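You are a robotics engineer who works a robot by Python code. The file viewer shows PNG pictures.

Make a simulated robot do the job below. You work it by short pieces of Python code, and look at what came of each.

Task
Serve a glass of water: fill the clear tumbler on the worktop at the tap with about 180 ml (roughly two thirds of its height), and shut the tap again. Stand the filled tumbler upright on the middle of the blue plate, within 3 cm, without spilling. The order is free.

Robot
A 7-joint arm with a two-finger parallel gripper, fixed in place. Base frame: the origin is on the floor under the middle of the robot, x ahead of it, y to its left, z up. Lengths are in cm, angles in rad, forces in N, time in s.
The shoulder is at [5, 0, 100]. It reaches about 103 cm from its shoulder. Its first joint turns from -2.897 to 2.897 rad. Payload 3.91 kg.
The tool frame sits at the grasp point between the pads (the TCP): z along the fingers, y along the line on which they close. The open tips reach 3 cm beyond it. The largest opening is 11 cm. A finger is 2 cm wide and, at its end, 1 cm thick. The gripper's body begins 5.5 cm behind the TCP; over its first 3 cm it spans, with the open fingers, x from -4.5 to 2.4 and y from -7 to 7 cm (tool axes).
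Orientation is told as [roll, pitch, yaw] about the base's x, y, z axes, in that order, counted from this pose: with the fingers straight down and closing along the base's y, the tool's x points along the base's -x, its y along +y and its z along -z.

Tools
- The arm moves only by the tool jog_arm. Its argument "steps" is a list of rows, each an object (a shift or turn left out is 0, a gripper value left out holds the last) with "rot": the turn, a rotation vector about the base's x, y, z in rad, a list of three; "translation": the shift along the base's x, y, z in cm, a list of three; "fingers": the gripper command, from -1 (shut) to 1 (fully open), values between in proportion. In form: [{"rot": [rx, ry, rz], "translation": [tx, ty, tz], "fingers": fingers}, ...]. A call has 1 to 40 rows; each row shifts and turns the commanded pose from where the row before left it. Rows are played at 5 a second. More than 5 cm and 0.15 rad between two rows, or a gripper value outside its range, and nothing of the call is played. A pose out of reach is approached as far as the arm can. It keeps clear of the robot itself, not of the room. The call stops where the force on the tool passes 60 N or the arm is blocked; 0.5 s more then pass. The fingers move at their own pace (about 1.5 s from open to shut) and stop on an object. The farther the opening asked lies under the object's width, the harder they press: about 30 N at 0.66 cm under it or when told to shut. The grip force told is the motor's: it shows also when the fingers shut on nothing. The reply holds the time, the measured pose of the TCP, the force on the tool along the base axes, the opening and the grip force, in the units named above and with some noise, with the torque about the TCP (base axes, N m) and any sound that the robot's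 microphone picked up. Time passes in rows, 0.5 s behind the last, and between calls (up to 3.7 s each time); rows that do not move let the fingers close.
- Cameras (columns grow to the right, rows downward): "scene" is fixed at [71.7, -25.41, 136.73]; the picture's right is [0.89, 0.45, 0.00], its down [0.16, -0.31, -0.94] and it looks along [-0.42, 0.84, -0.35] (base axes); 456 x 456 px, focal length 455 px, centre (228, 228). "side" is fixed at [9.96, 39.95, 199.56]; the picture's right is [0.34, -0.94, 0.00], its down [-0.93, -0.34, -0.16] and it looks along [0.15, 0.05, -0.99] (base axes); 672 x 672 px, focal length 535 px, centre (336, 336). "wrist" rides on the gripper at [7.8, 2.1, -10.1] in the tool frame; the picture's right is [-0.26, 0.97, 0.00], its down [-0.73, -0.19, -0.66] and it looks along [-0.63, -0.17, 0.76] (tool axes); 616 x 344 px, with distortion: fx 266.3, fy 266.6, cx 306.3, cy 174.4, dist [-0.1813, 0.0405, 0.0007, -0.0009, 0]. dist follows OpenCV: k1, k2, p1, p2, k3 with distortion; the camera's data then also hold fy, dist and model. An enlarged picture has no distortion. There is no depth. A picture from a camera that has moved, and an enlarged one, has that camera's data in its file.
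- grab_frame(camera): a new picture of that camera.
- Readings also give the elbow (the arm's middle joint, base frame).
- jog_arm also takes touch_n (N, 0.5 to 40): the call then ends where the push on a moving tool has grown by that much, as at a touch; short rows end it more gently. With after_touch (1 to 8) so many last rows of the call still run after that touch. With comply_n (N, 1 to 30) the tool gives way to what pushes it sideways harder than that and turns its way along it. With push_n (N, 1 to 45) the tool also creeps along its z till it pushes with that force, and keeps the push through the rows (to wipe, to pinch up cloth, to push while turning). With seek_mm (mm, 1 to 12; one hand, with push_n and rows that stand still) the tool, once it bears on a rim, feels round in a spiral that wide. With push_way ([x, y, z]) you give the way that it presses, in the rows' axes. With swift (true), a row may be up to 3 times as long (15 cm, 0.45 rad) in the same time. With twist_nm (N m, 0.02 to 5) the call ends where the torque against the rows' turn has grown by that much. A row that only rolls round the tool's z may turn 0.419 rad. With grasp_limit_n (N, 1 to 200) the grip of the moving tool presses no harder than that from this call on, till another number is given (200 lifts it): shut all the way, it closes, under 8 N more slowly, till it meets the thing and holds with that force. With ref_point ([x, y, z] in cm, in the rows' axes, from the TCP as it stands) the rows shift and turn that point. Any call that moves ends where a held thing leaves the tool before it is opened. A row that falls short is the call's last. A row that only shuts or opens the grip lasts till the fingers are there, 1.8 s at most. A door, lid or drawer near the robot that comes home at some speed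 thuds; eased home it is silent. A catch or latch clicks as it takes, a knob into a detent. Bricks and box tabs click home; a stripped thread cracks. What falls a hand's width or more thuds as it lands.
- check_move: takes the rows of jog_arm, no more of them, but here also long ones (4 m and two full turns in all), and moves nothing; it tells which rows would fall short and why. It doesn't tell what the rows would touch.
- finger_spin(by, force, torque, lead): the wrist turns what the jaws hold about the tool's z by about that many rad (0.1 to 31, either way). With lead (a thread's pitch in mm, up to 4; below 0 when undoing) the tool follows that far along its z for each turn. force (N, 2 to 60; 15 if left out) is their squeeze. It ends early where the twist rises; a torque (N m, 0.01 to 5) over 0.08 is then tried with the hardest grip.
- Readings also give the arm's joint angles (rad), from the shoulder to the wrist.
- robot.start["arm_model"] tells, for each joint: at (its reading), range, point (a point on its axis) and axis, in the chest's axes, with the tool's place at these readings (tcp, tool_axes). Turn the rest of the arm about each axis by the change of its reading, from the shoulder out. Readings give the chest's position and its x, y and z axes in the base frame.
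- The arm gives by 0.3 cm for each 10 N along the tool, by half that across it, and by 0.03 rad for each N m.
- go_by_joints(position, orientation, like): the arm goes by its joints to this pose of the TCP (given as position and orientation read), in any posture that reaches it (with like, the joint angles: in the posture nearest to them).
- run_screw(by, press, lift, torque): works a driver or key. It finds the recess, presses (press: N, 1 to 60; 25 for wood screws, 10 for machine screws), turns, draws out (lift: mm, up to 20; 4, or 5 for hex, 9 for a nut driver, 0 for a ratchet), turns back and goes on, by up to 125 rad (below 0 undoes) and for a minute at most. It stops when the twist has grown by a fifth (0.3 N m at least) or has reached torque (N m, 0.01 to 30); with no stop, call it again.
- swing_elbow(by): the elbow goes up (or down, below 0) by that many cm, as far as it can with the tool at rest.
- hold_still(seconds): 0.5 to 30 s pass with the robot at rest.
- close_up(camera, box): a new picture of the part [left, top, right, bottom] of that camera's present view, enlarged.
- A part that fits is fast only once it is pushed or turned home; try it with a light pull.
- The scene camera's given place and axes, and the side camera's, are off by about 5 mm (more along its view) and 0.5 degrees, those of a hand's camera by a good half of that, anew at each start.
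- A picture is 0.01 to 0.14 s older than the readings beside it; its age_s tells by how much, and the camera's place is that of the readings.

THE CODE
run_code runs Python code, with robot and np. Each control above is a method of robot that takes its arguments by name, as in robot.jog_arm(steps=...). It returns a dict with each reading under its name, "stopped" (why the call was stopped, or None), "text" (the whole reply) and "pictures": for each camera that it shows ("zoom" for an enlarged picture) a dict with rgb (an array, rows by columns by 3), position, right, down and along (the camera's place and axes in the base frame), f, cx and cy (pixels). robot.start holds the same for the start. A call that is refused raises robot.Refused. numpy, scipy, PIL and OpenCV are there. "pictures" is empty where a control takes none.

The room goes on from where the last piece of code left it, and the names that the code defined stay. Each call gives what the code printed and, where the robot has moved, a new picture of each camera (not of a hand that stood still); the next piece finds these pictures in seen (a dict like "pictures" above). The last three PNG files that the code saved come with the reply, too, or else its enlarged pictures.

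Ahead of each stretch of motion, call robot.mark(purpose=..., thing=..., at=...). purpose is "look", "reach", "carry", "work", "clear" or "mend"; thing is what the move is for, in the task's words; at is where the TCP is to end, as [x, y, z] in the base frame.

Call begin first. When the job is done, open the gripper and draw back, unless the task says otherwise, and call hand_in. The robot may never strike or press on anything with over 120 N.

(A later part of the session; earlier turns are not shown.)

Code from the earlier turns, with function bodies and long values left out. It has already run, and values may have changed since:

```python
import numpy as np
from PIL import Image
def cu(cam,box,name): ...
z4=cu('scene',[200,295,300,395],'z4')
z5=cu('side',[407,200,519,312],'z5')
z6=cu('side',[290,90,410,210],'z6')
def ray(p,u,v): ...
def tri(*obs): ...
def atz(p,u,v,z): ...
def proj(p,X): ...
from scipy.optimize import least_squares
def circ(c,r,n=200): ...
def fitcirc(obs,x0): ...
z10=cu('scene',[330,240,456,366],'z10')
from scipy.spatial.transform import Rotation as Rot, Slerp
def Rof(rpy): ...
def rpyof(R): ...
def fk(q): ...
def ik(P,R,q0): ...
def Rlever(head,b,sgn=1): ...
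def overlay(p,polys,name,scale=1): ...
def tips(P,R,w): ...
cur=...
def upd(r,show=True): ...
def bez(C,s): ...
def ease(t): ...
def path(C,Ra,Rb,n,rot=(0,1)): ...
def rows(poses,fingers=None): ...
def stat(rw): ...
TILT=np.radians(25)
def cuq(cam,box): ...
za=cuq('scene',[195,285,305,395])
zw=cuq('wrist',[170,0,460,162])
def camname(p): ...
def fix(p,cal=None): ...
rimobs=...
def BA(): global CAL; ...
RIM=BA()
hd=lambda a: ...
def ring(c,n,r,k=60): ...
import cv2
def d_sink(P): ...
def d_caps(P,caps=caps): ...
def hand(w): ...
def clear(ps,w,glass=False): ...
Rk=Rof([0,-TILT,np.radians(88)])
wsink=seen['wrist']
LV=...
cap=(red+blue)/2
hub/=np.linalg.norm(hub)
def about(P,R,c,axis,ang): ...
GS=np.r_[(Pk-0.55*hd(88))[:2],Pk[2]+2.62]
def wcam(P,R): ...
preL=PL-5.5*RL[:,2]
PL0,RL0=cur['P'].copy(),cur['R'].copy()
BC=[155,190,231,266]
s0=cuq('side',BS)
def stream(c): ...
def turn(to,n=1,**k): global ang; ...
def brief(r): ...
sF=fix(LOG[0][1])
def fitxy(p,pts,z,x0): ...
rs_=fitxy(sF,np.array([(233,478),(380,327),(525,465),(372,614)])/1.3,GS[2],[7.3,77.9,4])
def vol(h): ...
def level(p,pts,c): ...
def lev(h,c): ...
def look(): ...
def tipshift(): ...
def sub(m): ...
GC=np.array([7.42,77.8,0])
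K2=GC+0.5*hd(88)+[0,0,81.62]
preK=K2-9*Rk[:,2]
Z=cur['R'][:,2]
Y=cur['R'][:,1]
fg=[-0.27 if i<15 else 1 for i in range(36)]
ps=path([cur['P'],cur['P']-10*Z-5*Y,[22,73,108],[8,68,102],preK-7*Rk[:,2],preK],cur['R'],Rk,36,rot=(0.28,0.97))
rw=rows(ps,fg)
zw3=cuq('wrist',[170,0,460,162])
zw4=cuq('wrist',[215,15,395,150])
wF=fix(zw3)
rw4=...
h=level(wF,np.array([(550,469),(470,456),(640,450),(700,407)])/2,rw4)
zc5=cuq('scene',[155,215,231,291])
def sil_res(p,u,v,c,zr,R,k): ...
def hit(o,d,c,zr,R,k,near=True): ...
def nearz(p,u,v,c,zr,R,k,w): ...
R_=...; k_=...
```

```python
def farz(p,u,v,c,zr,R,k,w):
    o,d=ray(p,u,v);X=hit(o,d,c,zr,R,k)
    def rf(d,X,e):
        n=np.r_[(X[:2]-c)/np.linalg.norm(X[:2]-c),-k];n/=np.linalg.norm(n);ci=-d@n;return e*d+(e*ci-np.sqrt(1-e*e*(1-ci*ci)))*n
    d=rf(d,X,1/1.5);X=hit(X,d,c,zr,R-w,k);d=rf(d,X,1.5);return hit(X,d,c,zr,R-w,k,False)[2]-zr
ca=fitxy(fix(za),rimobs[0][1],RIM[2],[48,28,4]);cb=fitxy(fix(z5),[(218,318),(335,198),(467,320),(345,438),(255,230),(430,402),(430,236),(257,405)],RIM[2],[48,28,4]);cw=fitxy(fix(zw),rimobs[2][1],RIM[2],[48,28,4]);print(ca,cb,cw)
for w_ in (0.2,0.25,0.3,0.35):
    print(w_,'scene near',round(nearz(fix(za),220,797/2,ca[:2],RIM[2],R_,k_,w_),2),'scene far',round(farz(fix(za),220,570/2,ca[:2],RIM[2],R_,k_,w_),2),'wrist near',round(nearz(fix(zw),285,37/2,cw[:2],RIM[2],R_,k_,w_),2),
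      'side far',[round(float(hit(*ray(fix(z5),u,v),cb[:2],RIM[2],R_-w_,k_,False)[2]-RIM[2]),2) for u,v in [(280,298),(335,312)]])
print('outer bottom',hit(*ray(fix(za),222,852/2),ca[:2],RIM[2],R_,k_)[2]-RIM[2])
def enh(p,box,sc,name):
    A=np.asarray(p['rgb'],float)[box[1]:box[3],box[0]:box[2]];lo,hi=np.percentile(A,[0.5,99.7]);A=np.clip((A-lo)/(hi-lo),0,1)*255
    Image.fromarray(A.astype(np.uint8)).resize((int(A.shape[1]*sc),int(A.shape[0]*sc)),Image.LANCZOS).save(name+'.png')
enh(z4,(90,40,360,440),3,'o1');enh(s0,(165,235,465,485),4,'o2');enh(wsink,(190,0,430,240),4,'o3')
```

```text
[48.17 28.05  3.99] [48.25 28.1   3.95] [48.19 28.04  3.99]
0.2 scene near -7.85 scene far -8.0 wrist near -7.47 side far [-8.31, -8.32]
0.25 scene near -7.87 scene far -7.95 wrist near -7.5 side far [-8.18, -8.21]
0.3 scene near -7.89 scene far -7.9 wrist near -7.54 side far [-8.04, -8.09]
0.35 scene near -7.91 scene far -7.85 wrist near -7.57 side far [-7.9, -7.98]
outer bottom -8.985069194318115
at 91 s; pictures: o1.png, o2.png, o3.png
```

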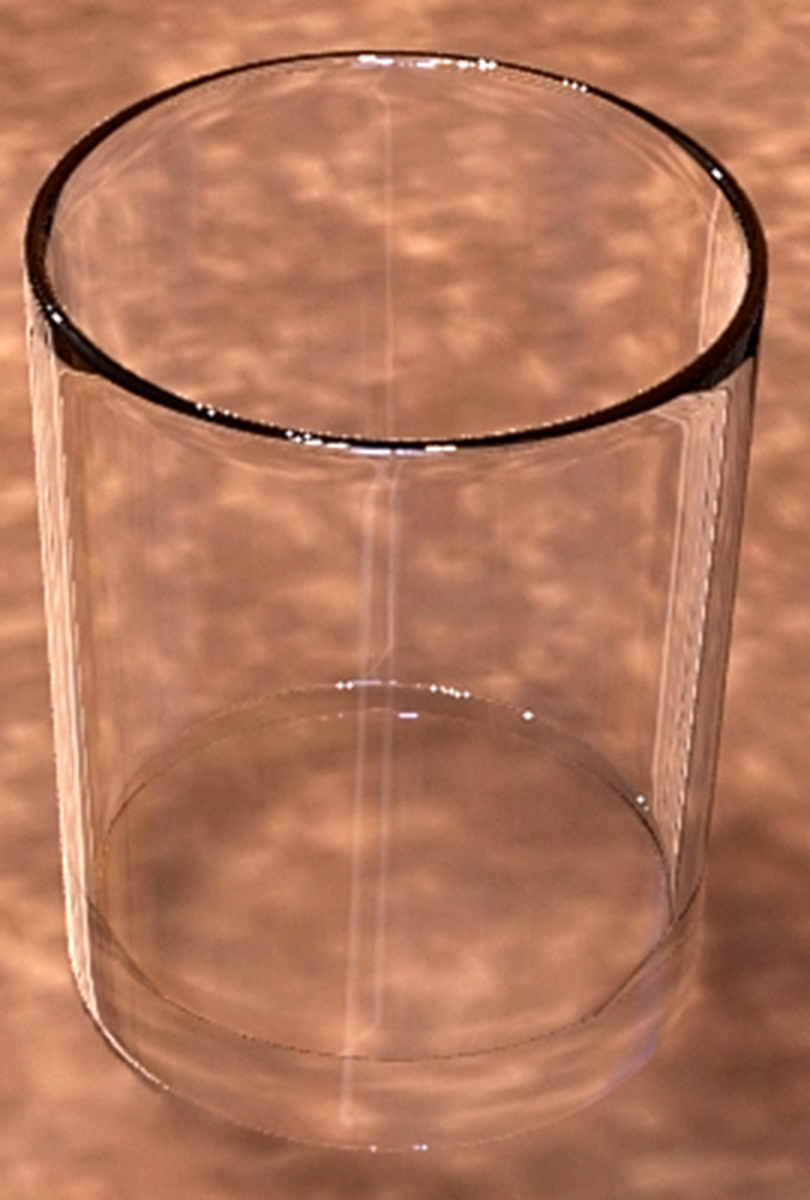

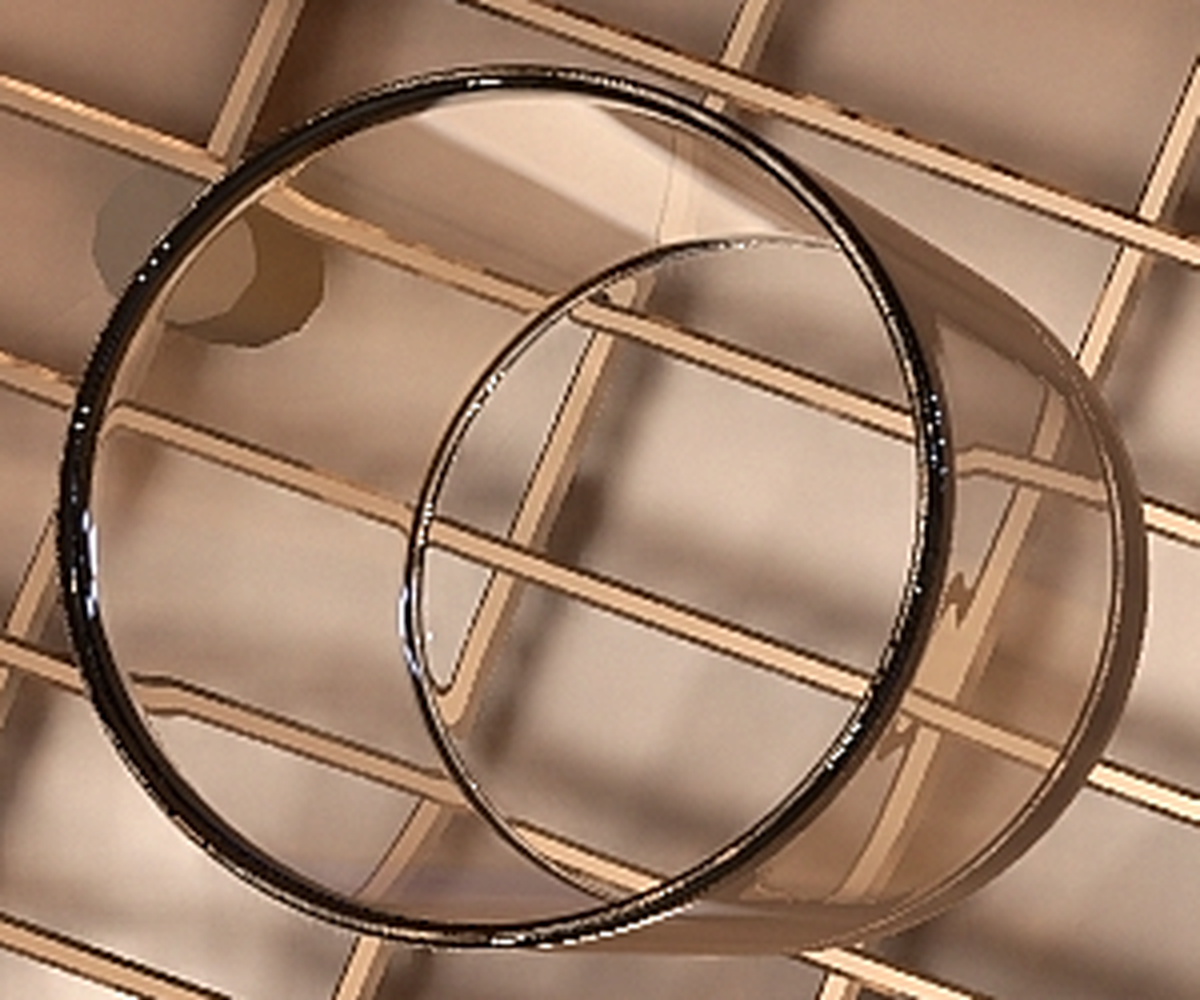

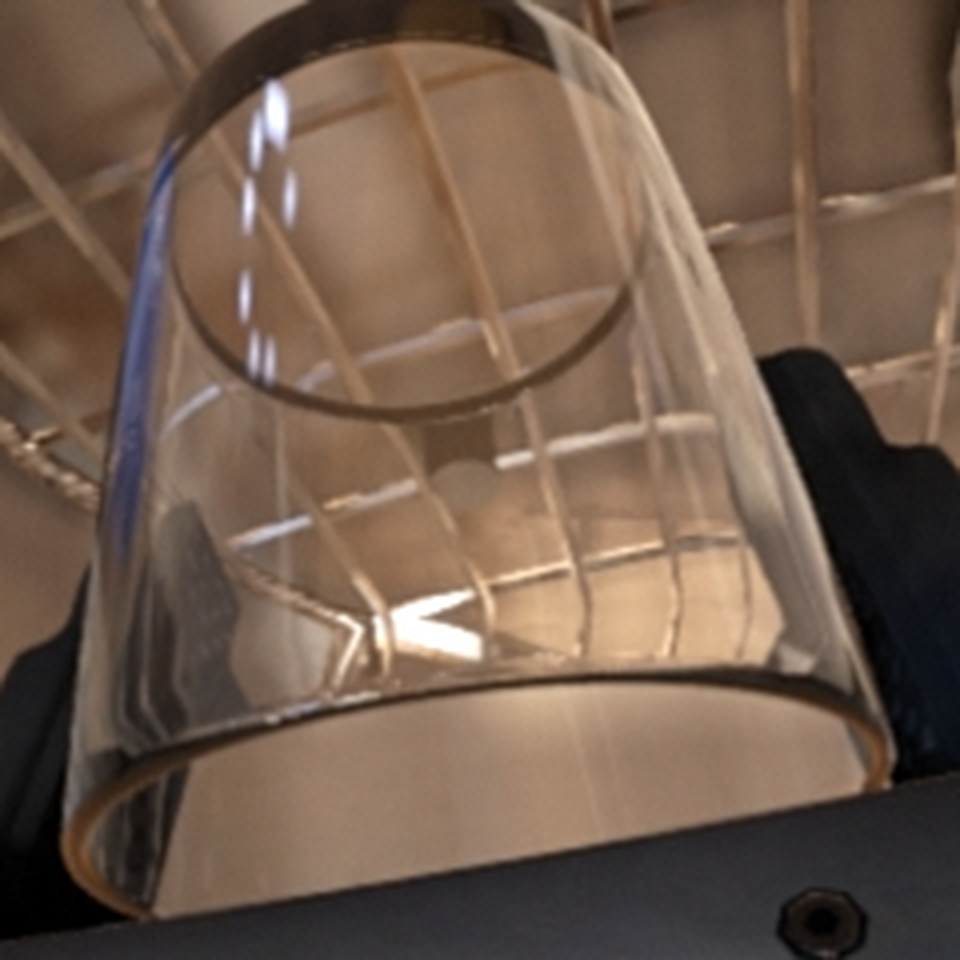

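```python
piv=np.array([21.2,91.7,98.15]);ez=np.array([0,0,1.]);sw=np.radians(2.9)
PLn,RLn=about(PL0+[0.05,0,0.05],RL0,piv,ez,sw);capn,Hn=about(cap,np.eye(3),piv,ez,sw);hubn=Hn@hub;print(PLn)
Z=RLn[:,2]
ps=path([cur['P'],cur['P']-7*Rk[:,2],[8,68,102],[22,72,108],PLn-13*Z,PLn-6*Z,PLn],cur['R'],RLn,36,rot=(0.02,0.70))
LVn=np.array([about(p,np.eye(3),piv,ez,sw)[0] for p in LV]);lv=[(LVn[i],LVn[i+1],0.65) for i in range(4)]
W=lambda i: 11 if i<12 else 4
cl=np.array([np.r_[clear([p],W(i))[0],(d_caps(p[0]+hand(W(i))[:,:3]@p[1].T,lv)-hand(4)[:,3]).min(),(p[0]-PLn)@RLn] for i,p in enumerate(ps)])
print(cl[:,3:6].min(0));print(cl[-10:])
rw=rows(ps,[1 if i<4 else -0.27 for i in range(36)]);stat(rw)
ok=cl[:,3].min()>2.3 and cl[:,4].min()>1.2 and cl[:,5].min()>0.9;print(ok)
if ok:
    robot.mark(purpose='mend',thing='tap lever (top up the tumbler, about 15 ml short)',at=[float(x) for x in PLn])
    r=upd(robot.jog_arm(steps=rw))
    if not r['stopped']:
        s,c=tipshift()
```

```text
[17.95 84.15 98.26]
[4.5  2.5  1.13]
[[ 19.83  81.16 102.01   5.59   6.24   3.28  -0.23   0.11  -5.14]
 [ 19.5   81.82 101.28   5.52   5.51   2.54  -0.11   0.06  -4.11]
 [ 19.17  82.38 100.6    5.5    4.84   1.92  -0.05   0.03  -3.18]
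 [ 18.86  82.85 100.     5.52   4.24   1.43  -0.02   0.01  -2.36]
 [ 18.59  83.25  99.48   5.57   3.72   1.18  -0.01   0.    -1.65]
 [ 18.36  83.57  99.05   5.56   3.29   1.13  -0.     0.    -1.06]
 [ 18.18  83.82  98.71   5.54   2.94   1.19  -0.     0.    -0.6 ]
 [ 18.05  84.    98.46   5.53   2.7    1.29  -0.     0.    -0.27]
 [ 17.97  84.11  98.31   5.53   2.55   1.3   -0.     0.    -0.07]
 [ 17.95  84.15  98.26   5.53   2.5    1.28   0.     0.     0.  ]]
36 rows; max step 1.53 max rot 0.139
True
time: 97.9
position: [17.95, 84.13, 98.21]
orientation: [-0.732, 0.013, -2.51]
ft_force: [-0.5, -0.2, -0.4]
moment: [-0.02, 0.0, 0.01]
grip_width: 4.04
finger_force: 0.0
joint angles: [-0.998, 1.04, 0.719, 0.92, -0.052, 0.815, -2.494]
elbow: [23.43, 33.01, 118.55]
joints allow a turn about the tool's z of: [5.934, -0.698]
chest position: [-0.13, 0.04, 99.97]
chest axes: [[1.0, 0.0003, 0.0], [-0.0003, 1.0, -0.0001], [0.0, 0.0001, 1.0]]
side shift [-8 13] 0.95 scene shift [3 4] 0.97
at 98 s; pictures: scene, wrist, side, 133_zoom.png, 134_zoom.png
```

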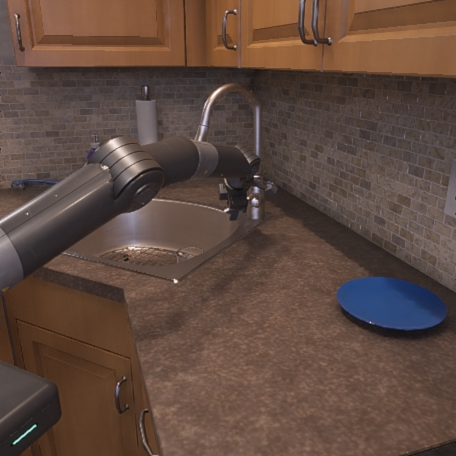

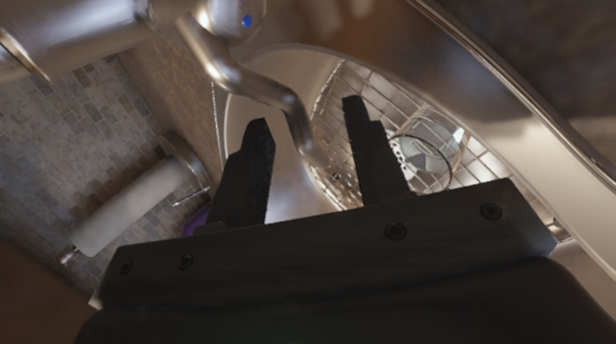

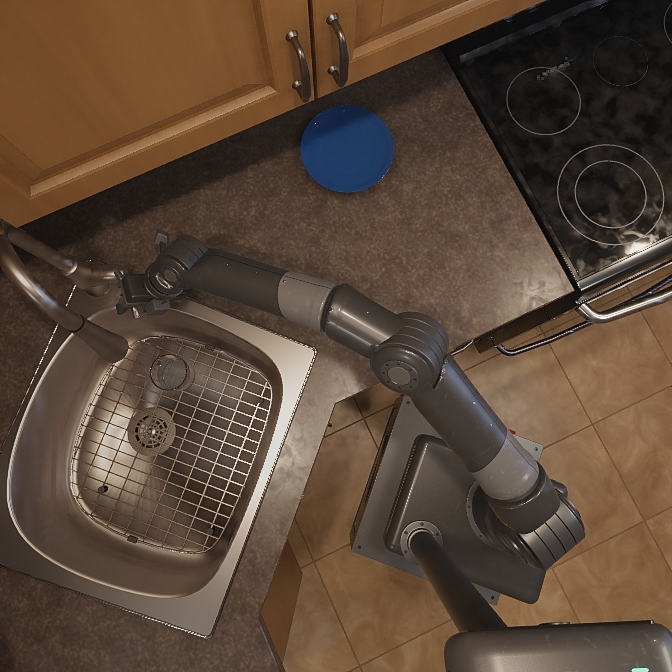

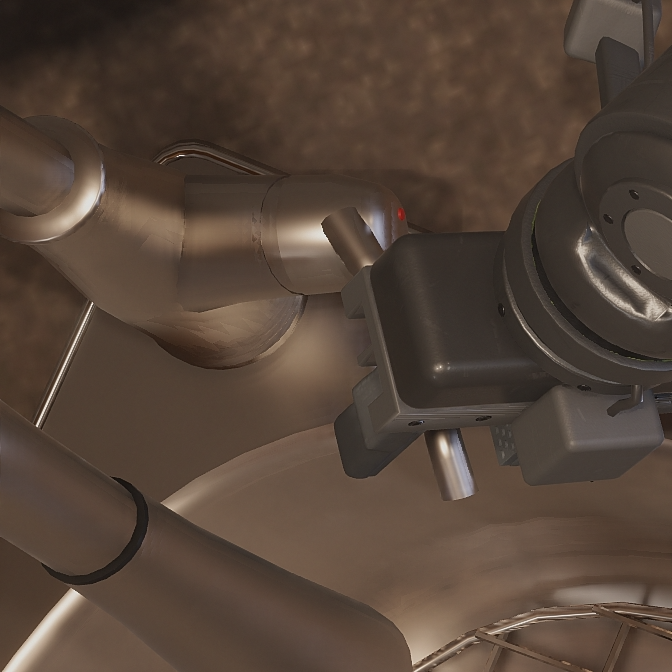

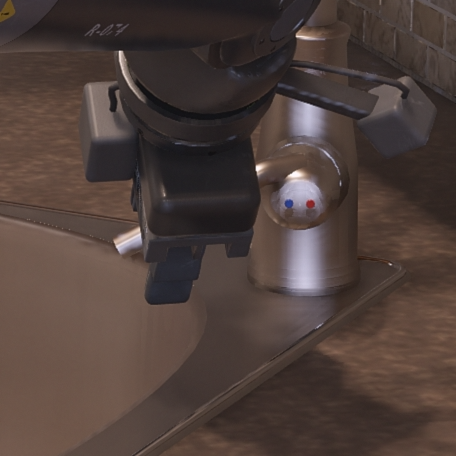

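```python
cb0=cuq('scene',BC);T2=np.asarray(cb0['rgb'],np.float32).mean(2)[111:139,410:430]
def levang():
    c=cuq('scene',BC);B=np.asarray(c['rgb'],np.float32).mean(2)
    m=cv2.matchTemplate(B[111-40:139+10,410-10:430+10],T2,cv2.TM_CCOEFF_NORMED)
    try: y,x,q_=sub(m)
    except Exception: return 4.3,0,stream(c)
    return round(float(-(y-40)/21.2/0.95/8.55*57.3),2),round(float(q_),2),stream(c)
r=upd(robot.jog_arm(steps=[{'fingers':-1},{},{}],grasp_limit_n=15),False);brief(r)
PL0,RL0=cur['P'].copy(),cur['R'].copy();cap,hub=capn,hubn;ang=0.0
robot.mark(purpose='work',thing='tap lever (open to top up, then shut)',at=[float(x) for x in PL0])
added=0
try:
    r=turn(6,3,touch_n=14);brief(r);t0=r['time']
    for i in range(24):
        th,q_,st=levang();fl=max(0,1.97*(th-1.56)) if q_>0.8 else 5.5
        if i==0: added=0.3*fl
        print(t0,th,q_,st,round(added,1))
        if added+0.75*fl>=15.5: break
        r=upd(robot.hold_still(seconds=0.5),False);added+=fl*(r['time']-t0);t0=r['time']
finally:
    ps=[about(PL0,RL0,cap,hub,np.radians(x)) for x in np.linspace(6,-1,4)]
    r=upd(robot.jog_arm(steps=rows(ps)+[{'translation':[0.01,0.02,-0.2]}]*2,touch_n=25),False);ang=-1;brief(r)
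r=upd(robot.hold_still(seconds=0.6),False);brief(r);print(levang())
look()
```

```text
-0.7 {'stopped': None, 'time': 100.1, 'position': [17.88, 84.19, 98.24], 'orientation': [-0.732, 0.017, -2.496], 'ft_force': [0.2, 0.7, 0.1], 'mean force': [0.05, 0.28, 0.57], 'moment': [0.13, -0.17, 0.18], 'grip_width': 1.26, 'finger_force': 14.9}
6 {'stopped': None, 'time': 101.2, 'position': [17.94, 84.29, 98.77], 'orientation': [-0.757, -0.081, -2.499], 'ft_force': [2.2, 1.3, -1.6], 'moment': [0.23, -0.24, 0.13], 'grip_width': 1.29, 'finger_force': 16.2}
101.2 4.41 0.92 (np.float64(8.8), np.float64(4.218235078725741)) 1.7
101.9 4.45 0.94 (np.float64(11.3), np.float64(9.84254851702673)) 5.6
102.5 4.48 0.95 (np.float64(10.8), np.float64(8.905162943976565)) 9.0
103.2 4.53 0.95 (np.float64(16.4), np.float64(6.093006224826071)) 13.1
-1 {'stopped': None, 'time': 104.9, 'position': [17.69, 84.32, 98.1], 'orientation': [-0.739, 0.033, -2.499], 'ft_force': [0.0, 2.8, 11.8], 'moment': [0.25, -0.12, 0.19], 'grip_width': 1.24, 'finger_force': 13.7}
-1 {'stopped': None, 'time': 105.5, 'position': [17.69, 84.32, 98.1], 'orientation': [-0.737, 0.033, -2.501], 'ft_force': [0.4, 2.3, 11.8], 'mean force': [-0.63, 2.75, 11.32], 'moment': [0.24, -0.1, 0.2], 'grip_width': 1.24, 'finger_force': 13.6}
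(0.08, 0.98, (np.float64(0.3), 0))
at 105 s; pictures: scene, wrist, side, o2.png, o3.png
```

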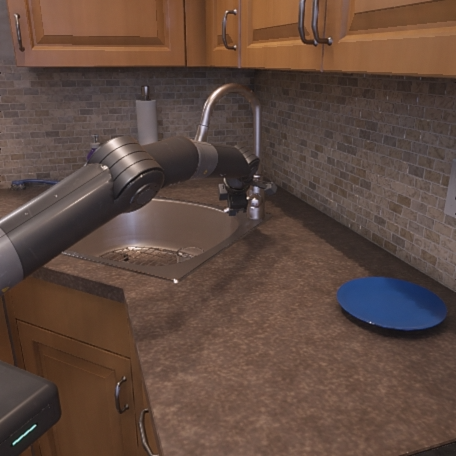

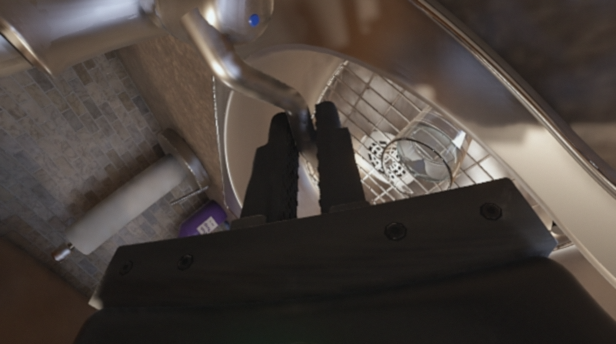

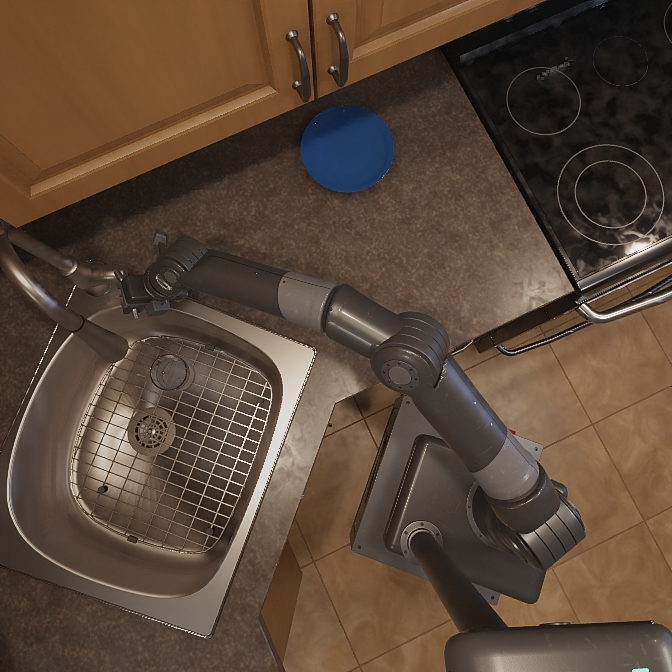

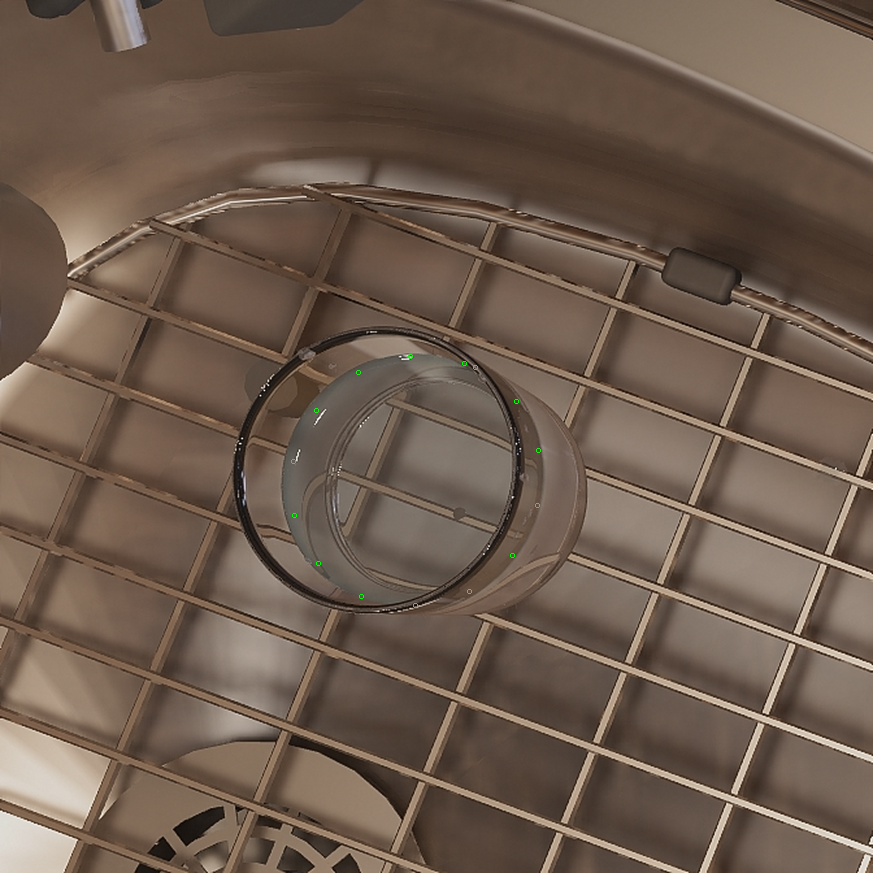

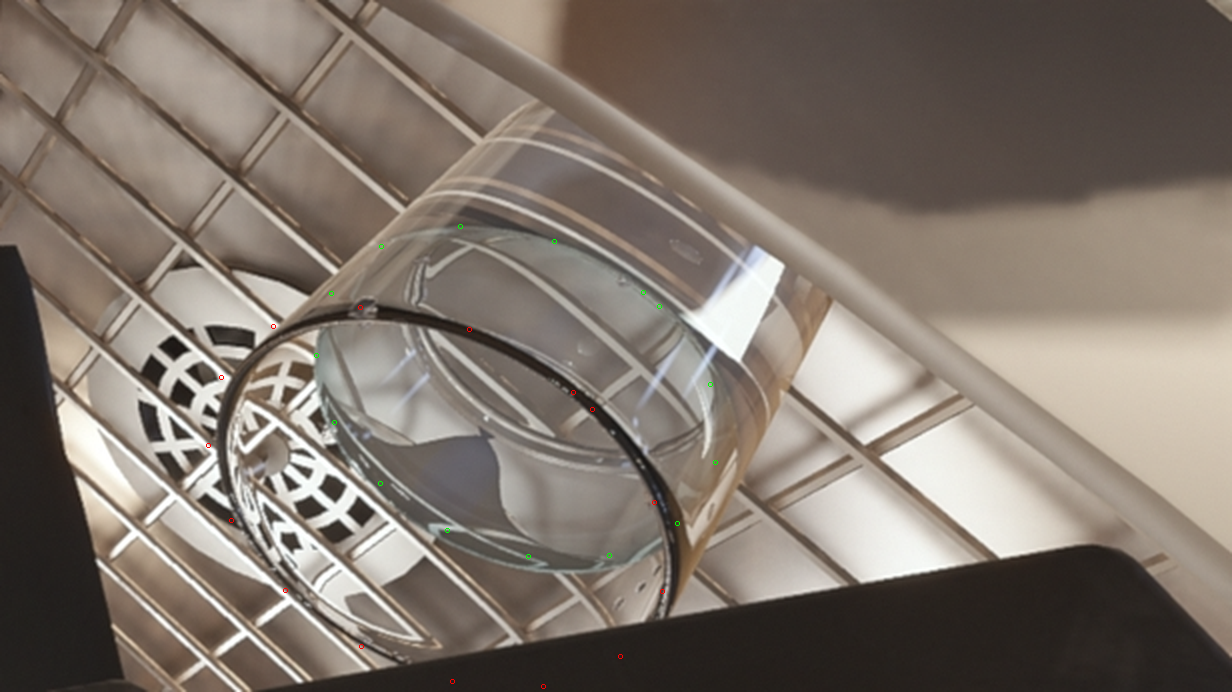

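```python
robot.mark(purpose='clear',thing='tap lever',at=[float(x) for x in preL])
r=upd(robot.jog_arm(steps=[{'fingers':-0.27}]),False);brief(r);la=levang();print(la)
GC=np.array([7.33,77.78,0]);K2=GC+0.5*hd(88)+[0,0,81.62]
Z=cur['R'][:,2]
ps=path([cur['P'],cur['P']-6*Z,cur['P']-14*Z,[22,70,110],[6,66,104],K2-19*Rk[:,2],K2-10*Rk[:,2],K2],cur['R'],Rk,40,rot=(0.2,0.79))
W=lambda i: 4 if i<13 else 11
rimc=circ([GC[0],GC[1],GS[2]],3.85,40);gl=[(rimc[i],rimc[i+1],0.15) for i in range(39)]
cl=np.array([np.r_[clear([p],W(i))[0],(d_caps(p[0]+hand(W(i))[:,:3]@p[1].T,lv)-hand(4)[:,3]).min(),(d_caps(p[0]+hand(W(i))[:,:3]@p[1].T,gl)-hand(4)[:,3]).min(),(p[0]-K2)@Rk] for i,p in enumerate(ps)])
print(cl[:,3:7].min(0));print(cl[-16:])
rw=rows(ps,[-0.27 if i<13 else 1 for i in range(40)]);stat(rw)
ok=cl[:,3].min()>2.3 and cl[:,4].min()>1.2 and cl[:,5].min()>0.7 and cl[:,6].min()>0.9 and abs(la[0])<0.4 and max(np.linalg.norm(x['rot']) for x in rw)<0.15;print(ok)
if ok:
    robot.mark(purpose='reach',thing='filled tumbler',at=[float(x) for x in K2])
    r=upd(robot.jog_arm(steps=rw));print(levang()[:2])
    zw5=cuq('wrist',[130,0,490,250]);overlay(fix(zw5),[(circ([GC[0],GC[1],GS[2]],3.97),'yellow')],'o1',2)
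```

```text
-1 {'stopped': None, 'time': 106.9, 'position': [17.69, 84.34, 98.05], 'orientation': [-0.736, 0.037, -2.498], 'ft_force': [-0.6, 0.3, -0.8], 'mean force': [0.3, -0.13, 0.31], 'moment': [-0.01, 0.0, -0.02], 'grip_width': 4.03, 'finger_force': 0.0}
(0.04, 0.97, (np.float64(0.3), 0))
[4.51 2.32 1.06 1.21]
[[  7.79  72.26  94.62   6.02   5.69   7.15   7.37  -0.05  -0.65 -14.32]
 [  7.54  72.9   93.11   6.04   5.54   7.89   6.02   0.01  -0.38 -12.69]
 [  7.4   73.55  91.67   6.42   5.31   8.58   4.73   0.03  -0.21 -11.1 ]
 [  7.31  74.19  90.29   6.39   5.09   8.87   3.55   0.04  -0.11  -9.59]
 [  7.28  74.8   89.     5.93   4.88   8.56   2.55   0.03  -0.05  -8.15]
 [  7.27  75.38  87.78   5.47   4.67   8.42   1.9    0.03  -0.02  -6.81]
 [  7.27  75.91  86.66   5.21   4.46   8.25   1.51   0.02  -0.01  -5.57]
 [  7.28  76.39  85.64   5.13   4.25   8.21   1.75   0.01  -0.    -4.44]
 [  7.3   76.83  84.72   5.15   4.06   8.3    1.52   0.01   0.    -3.43]
 [  7.31  77.21  83.92   5.24   3.89   8.37   1.74   0.     0.    -2.54]
 [  7.32  77.53  83.22   5.36   3.73   8.25   1.53   0.     0.    -1.77]
 [  7.33  77.8   82.65   5.5    3.56   8.2    1.55   0.     0.    -1.14]
 [  7.34  78.01  82.2    5.62   3.43   8.2    1.7    0.     0.    -0.64]
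 [  7.34  78.16  81.88   5.73   3.33   8.21   1.48   0.     0.    -0.29]
 [  7.35  78.25  81.69   5.79   3.27   8.23   1.28   0.     0.    -0.07]
 [  7.35  78.28  81.62   5.81   3.25   8.23   1.21   0.     0.     0.  ]]
40 rows; max step 1.82 max rot 0.146
True
time: 115.2
position: [7.46, 78.2, 81.24]
orientation: [0.014, -0.439, 1.523]
ft_force: [-0.1, 0.0, -0.4]
moment: [0.02, 0.02, -0.02]
grip_width: 10.97
finger_force: 0.0
joint angles: [-1.639, 0.935, -0.171, 1.328, 0.295, 0.459, -0.194]
elbow: [2.95, 36.24, 121.71]
joints allow a turn about the tool's z of: [1.92, -3.665]
chest position: [-0.13, 0.04, 99.97]
chest axes: [[1.0, 0.0003, 0.0], [-0.0003, 1.0, -0.0002], [0.0, 0.0002, 1.0]]
(0.04, 0.97)
at 115 s; pictures: scene, wrist, side, o1.png
```

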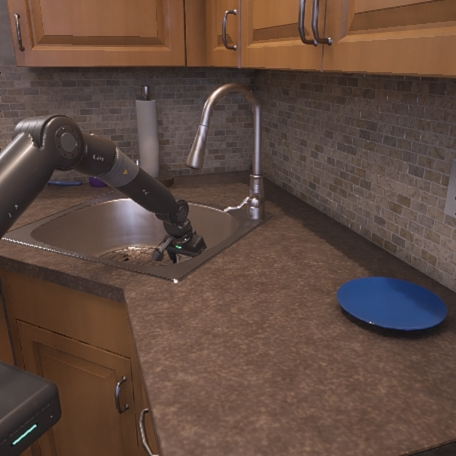

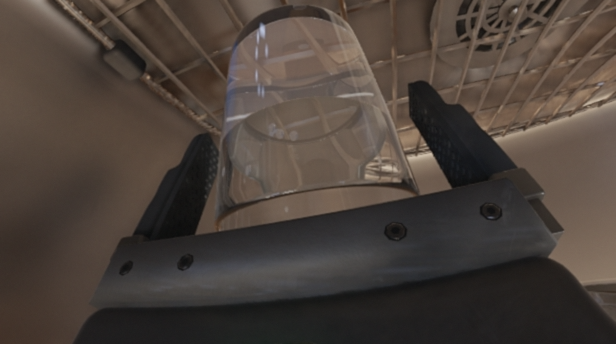

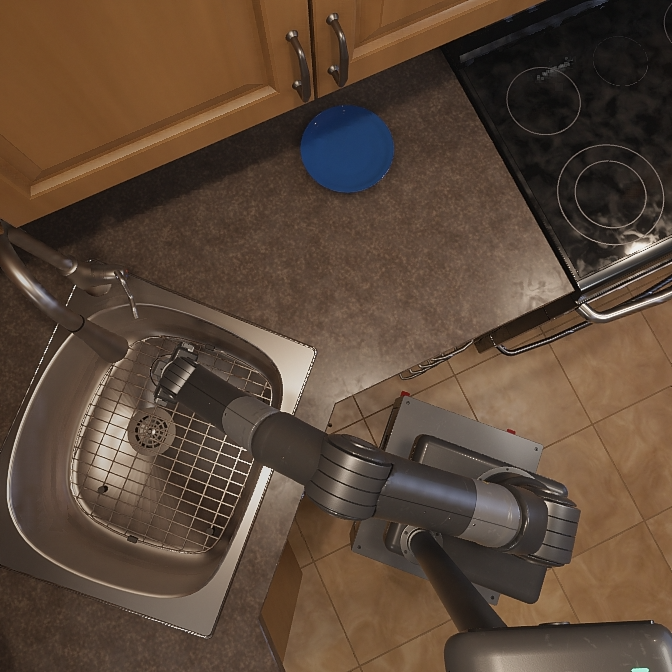

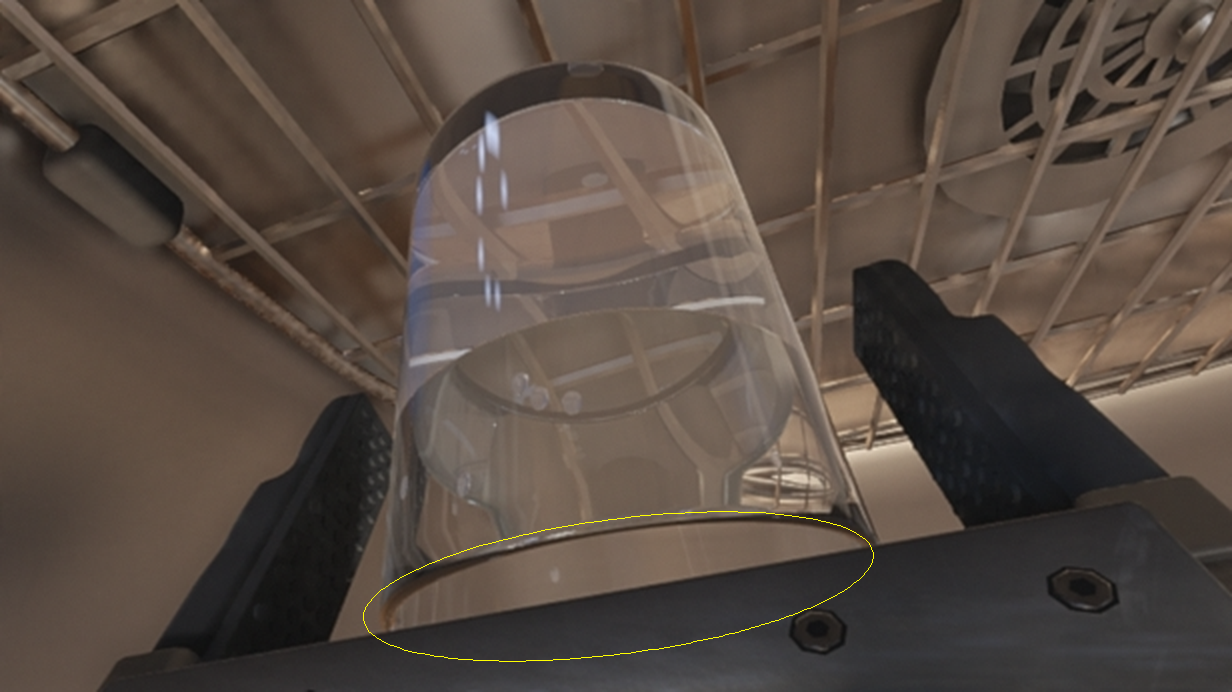

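```python
rw=rows([(cur['P'],cur['R']),(cur['P']+[-0.2,0.12,0.15],Rk)],-1)+[{'fingers':-1},{},{}]
r=upd(robot.jog_arm(steps=rw,grasp_limit_n=25))
Pg2,Rg2=cur['P'].copy(),cur['R'].copy()
pl=fitcirc([(fix(z10),[(24,200),(150,134),(424,258),(280,325),(57,254),(321,166),(150,301),(380,307),(60,153)]),(fix(z6),[(59,330),(318,85),(582,330),(320,574),(150,143),(522,487),(245,563),(500,155),(130,497)])],[65,57,93,10]);print(pl)
HG=cur['P'][2]-(81.62-6.7);print('TCP over glass bottom',HG)
Rp=Rof([0,-TILT,np.radians(44)]);PP=np.r_[pl[0][:2],91.8+HG]+0.55*hd(44)
ps1=path([cur['P'],[7.3,76,98],[6,65,112],[30,58,104],np.r_[PP[:2]-[8,0],106],np.r_[PP[:2],110],PP+[0,0,2.3]],cur['R'],Rp,40,rot=(0.25,0.9))
cl=clear(ps1,7.8,True);print(cl[::2]);rw=rows(ps1);stat(rw)
Pn=np.array([p for p,_ in ps1]);print('max acc cm/s2',np.linalg.norm(np.diff(Pn,2,axis=0),axis=1).max()/0.04)
print(robot.check_move(steps=rw)['text'])
q=cur['q']
for P,R in ps1[20::4]:
    q,e=ik(P,R,q);pts=fk(q)[2];print(pts[4],pts[5])
```

```text
time: 116.7
position: [7.37, 78.22, 81.43]
orientation: [-0.003, -0.436, 1.537]
ft_force: [0.6, 0.7, 1.3]
mean force: [-0.13, 0.01, 0.18]
moment: [-0.04, 0.12, -0.01]
grip_width: 7.79
finger_force: 16.6
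joint angles: [-1.662, 0.937, -0.201, 1.321, 0.316, 0.471, -0.211]
elbow: [2.42, 36.3, 121.53]
joints allow a turn about the tool's z of: [1.92, -3.665]
chest position: [-0.14, 0.04, 99.97]
chest axes: [[1.0, 0.0003, 0.0001], [-0.0003, 1.0, -0.0001], [-0.0001, 0.0001, 1.0]]
(array([64.49, 57.59, 93.21,  9.93]), np.float64(0.05773574823562281))
TCP over glass bottom 6.510000000000005
[[  7.37  78.22  81.43   5.97   4.64   5.52]
 [  7.37  78.15  81.93   5.69   4.73   5.52]
 [  7.36  77.9   83.39   4.95   5.02   5.78]
 [  7.36  77.38  85.78   4.17   5.47   6.23]
 [  7.46  76.44  88.97   4.12   5.9    6.74]
 [  7.92  74.91  92.78   4.46   6.57   7.02]
 [  9.24  72.68  96.86   4.27   6.07   6.49]
 [ 12.07  69.88 100.53   5.33   6.54   4.43]
 [ 16.5   67.06 103.15   9.07   8.61   5.05]
 [ 21.97  64.63 104.72  12.52  10.18   6.62]
 [ 27.95  62.68 105.59  17.1   11.04   7.49]
 [ 34.1   61.17 106.07  22.23  11.52   7.97]
 [ 40.18  60.02 106.32  27.58  11.77   8.22]
 [ 46.01  59.19 106.45  32.92  11.9    8.35]
 [ 51.42  58.62 106.47  37.38  11.92   8.37]
 [ 56.25  58.26 106.33  41.26  11.79   8.23]
 [ 60.36  58.06 105.86  44.34  11.32   7.76]
 [ 63.41  57.99 104.62  46.59  10.08   6.52]
 [ 64.68  57.98 102.58  47.5    8.04   4.48]
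 [ 64.87  57.97 101.11  47.65   6.57   3.01]
 [ 64.89  57.97 100.61  47.67   6.07   2.51]]
40 rows; max step 3.19 max rot 0.046
max acc cm/s2 13.847296556720096
every row is in reach
[ 16.61  31.27 135.44] [ 25.49  54.37 124.17]
[ 23.25  30.59 134.86] [ 36.27  52.29 124.9 ]
[ 29.97  31.32 132.84] [ 46.25  51.66 125.04]
[ 35.94  32.46 129.54] [ 54.38  51.78 124.44]
[ 39.24  33.3  125.98] [ 58.44  51.96 121.16]
[ 39.57  33.48 125.03] [ 58.64  51.96 119.19]
at 117 s; pictures: scene, wrist, side
```

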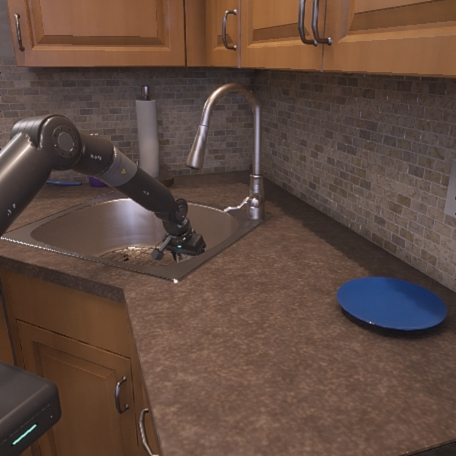

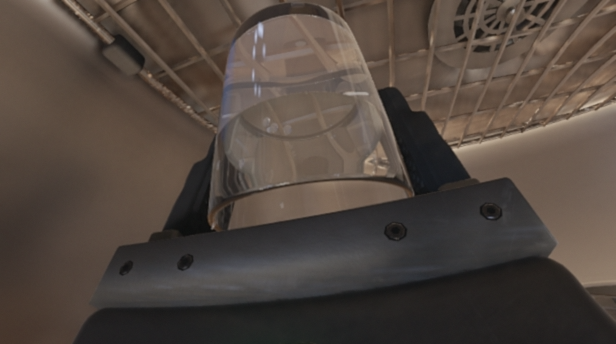

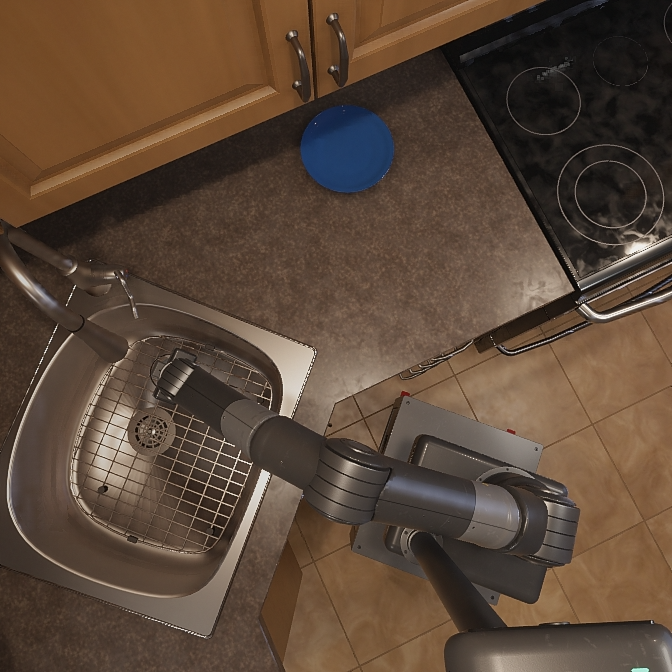

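```python
robot.mark(purpose='carry',thing='filled tumbler, to the blue plate',at=[float(x) for x in PP])
r=upd(robot.jog_arm(steps=rows(path([cur['P'],cur['P']+[0,-0.35,2.4]],cur['R'],cur['R'],4))),False)
r=upd(robot.hold_still(seconds=2));print('water ml by weight',(-r['mean force'][2]-2.69)/0.00981)
```

```text
time: 119.8
position: [7.28, 77.88, 83.69]
orientation: [-0.003, -0.436, 1.537]
ft_force: [0.6, -0.1, -5.2]
mean force: [0.08, -0.08, -4.2]
moment: [0.01, 0.0, 0.01]
grip_width: 7.78
finger_force: 23.2
joint angles: [-1.669, 0.897, -0.208, 1.335, 0.309, 0.499, -0.204]
elbow: [2.38, 35.03, 123.41]
chest position: [-0.13, 0.05, 99.97]
chest axes: [[1.0, 0.0003, 0.0], [-0.0003, 1.0, -0.0002], [0.0, 0.0002, 1.0]]
water ml by weight 153.9245667686035
at 120 s; pictures: scene, wrist, side
```

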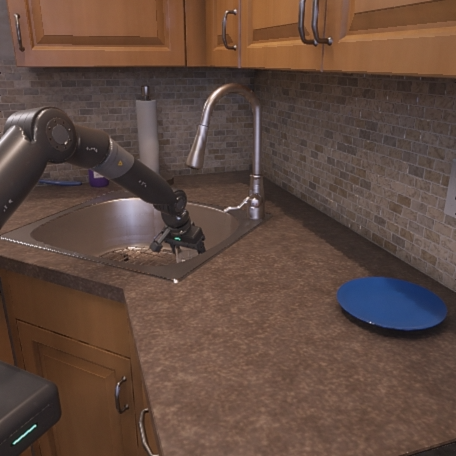

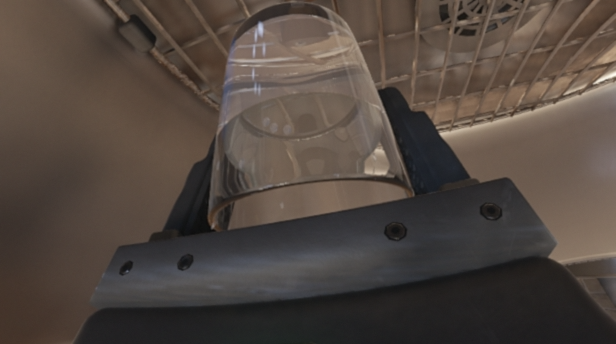

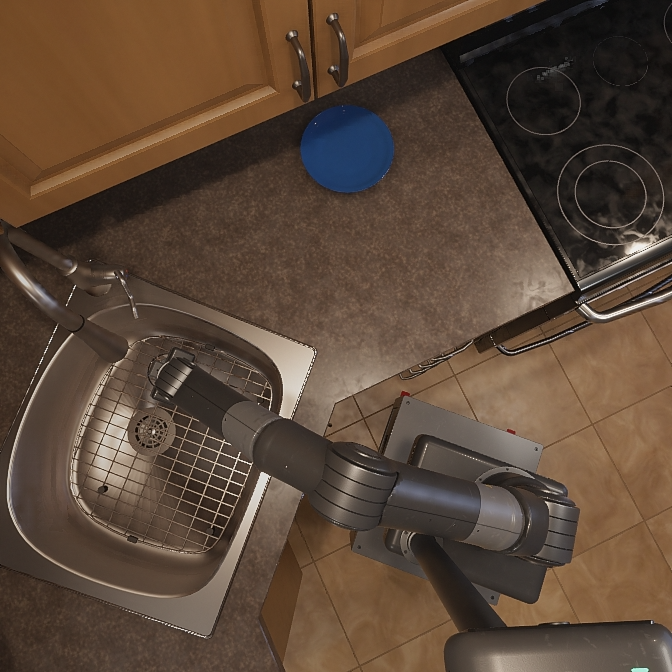

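```python
r=upd(robot.hold_still(seconds=6),False);print(r['mean force'],(-r['mean force'][2]-2.69)/0.00981)
zw6=cuq('wrist',[190,0,430,235]);overlay(zw6,[],'o1',2)
wF=fix(zw5)
sp=np.array([(405,300),(392,450),(384,560),(760,235),(815,380),(860,500)])/2
s_=least_squares(lambda x:[sil_res(wF,u,v,x[:2],GS[2],3.97,0.047) for u,v in sp],[7.2,77.8],diff_step=1e-4);print(s_.x,s_.fun);c_=s_.x
zr=[hit(*ray(wF,u/2,v/2),c_,GS[2],3.97,0.047)[2]-GS[2] for u,v in [(640,521),(540,537),(720,516)]]
zl=[nearz(wF,u/2,v/2,c_,GS[2],3.97,0.047,0.3) for u,v in [(620,307),(550,317),(690,311)]]
zb_=[nearz(wF,u/2,v/2,c_,GS[2],3.97,0.047,0.3) for u,v in [(590,97),(530,108),(650,106)]]
print(np.round(zr,2),np.round(zl,2),np.round(zb_,2))
```

```text
[-0.03, 0.12, -4.43] 177.37003058103974
[ 7.21 77.97] [ 0.    0.01 -0.01 -0.    0.   -0.  ]
[-0.   -0.01  0.01] [-3.27 -3.28 -3.22] [-8.03 -7.98 -8.02]
at 126 s; pictures: scene, wrist, side, o1.png
```

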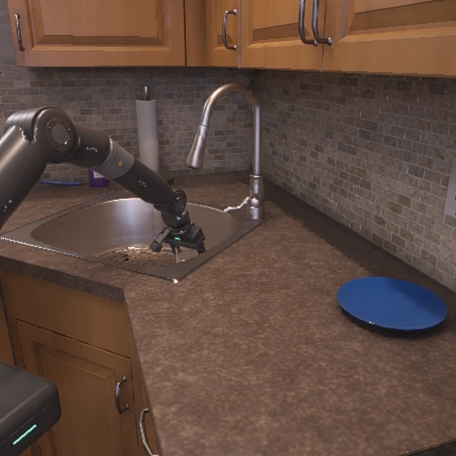

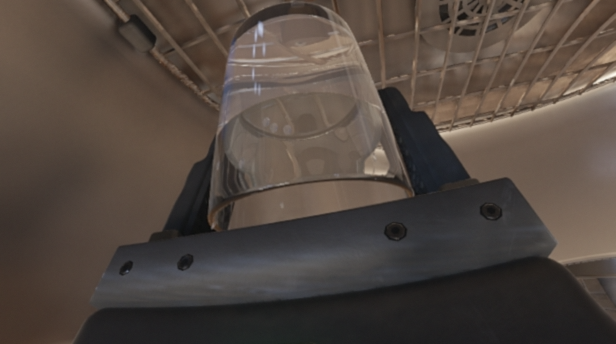

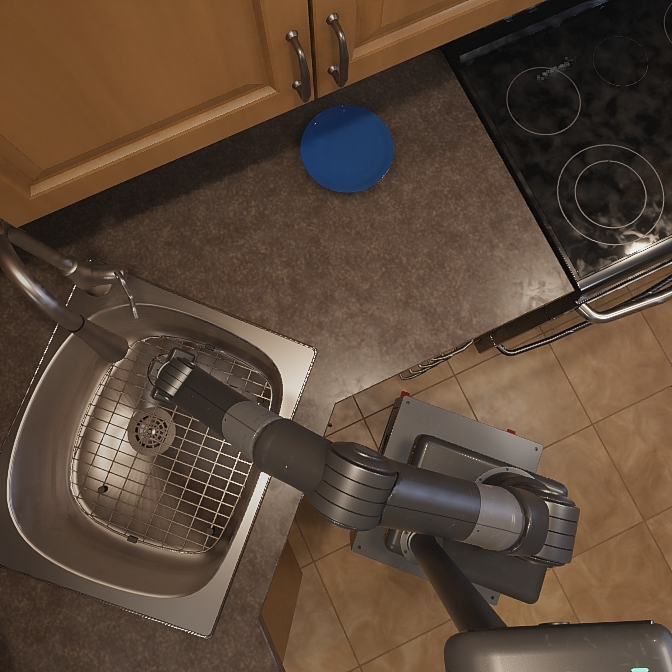

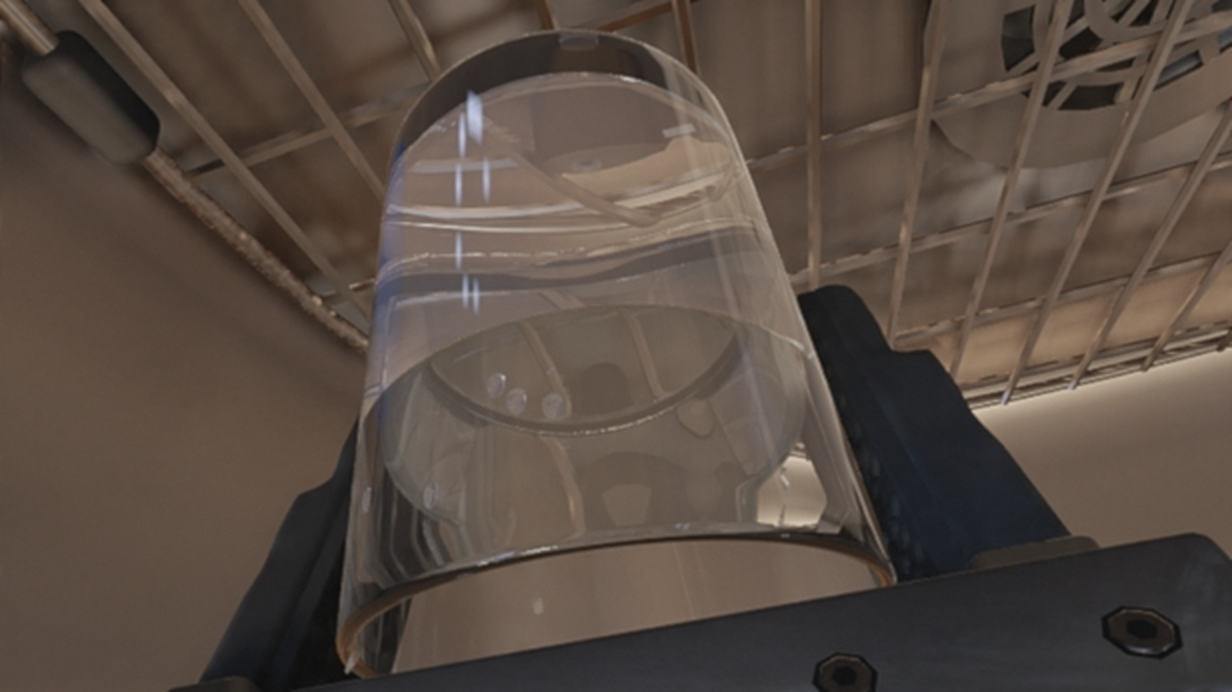

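```python
PP=np.r_[pl[0][:2],91.8+HG]+0.4*hd(44)
Rp=Rot.from_rotvec([0,0,np.radians(-44)]).as_matrix()@cur['R']
ps1=path([cur['P'],[7.3,75,99],[6,64,112],[30,58,102],np.r_[PP[:2]-[8,0],104],np.r_[PP[:2],107.5],PP+[0,0,2.2]],cur['R'],Rp,40,rot=(0.25,0.9))
cl=clear(ps1,7.8,True);print(cl[:-4,3:].min(0),cl[:,2].max());rw=rows(ps1);stat(rw)
if cl[:-4,3:].min()>3:
    robot.mark(purpose='carry',thing='filled tumbler, to the blue plate',at=[float(x) for x in PP])
    r=upd(robot.jog_arm(steps=rw))
    zc6=cuq('scene',[330,215,456,341]);gb=cur['P']-0.4*hd(44)-[0,0,HG]
    overlay(fix(zc6),[(circ(pl[0][:3],pl[0][3]),'yellow'),(circ(gb,3.5),'lime')],'o1',2)
```

```text
[3.96 5.15 4.26] 104.78803070444954
40 rows; max step 3.06 max rot 0.046
time: 134.3
position: [64.84, 57.89, 100.4]
orientation: [0.001, -0.442, 0.77]
ft_force: [0.0, -0.2, -3.6]
moment: [0.0, 0.01, -0.02]
grip_width: 7.78
finger_force: 23.7
joint angles: [-0.967, 0.904, -0.454, 0.929, 0.45, 0.941, -0.206]
elbow: [26.49, 27.84, 123.26]
joints allow a turn about the tool's z of: [3.316, -3.142]
chest position: [-0.12, 0.05, 99.97]
chest axes: [[1.0, 0.0003, -0.0002], [-0.0003, 1.0, -0.0002], [0.0002, 0.0002, 1.0]]
at 134 s; pictures: scene, wrist, side, o1.png
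```

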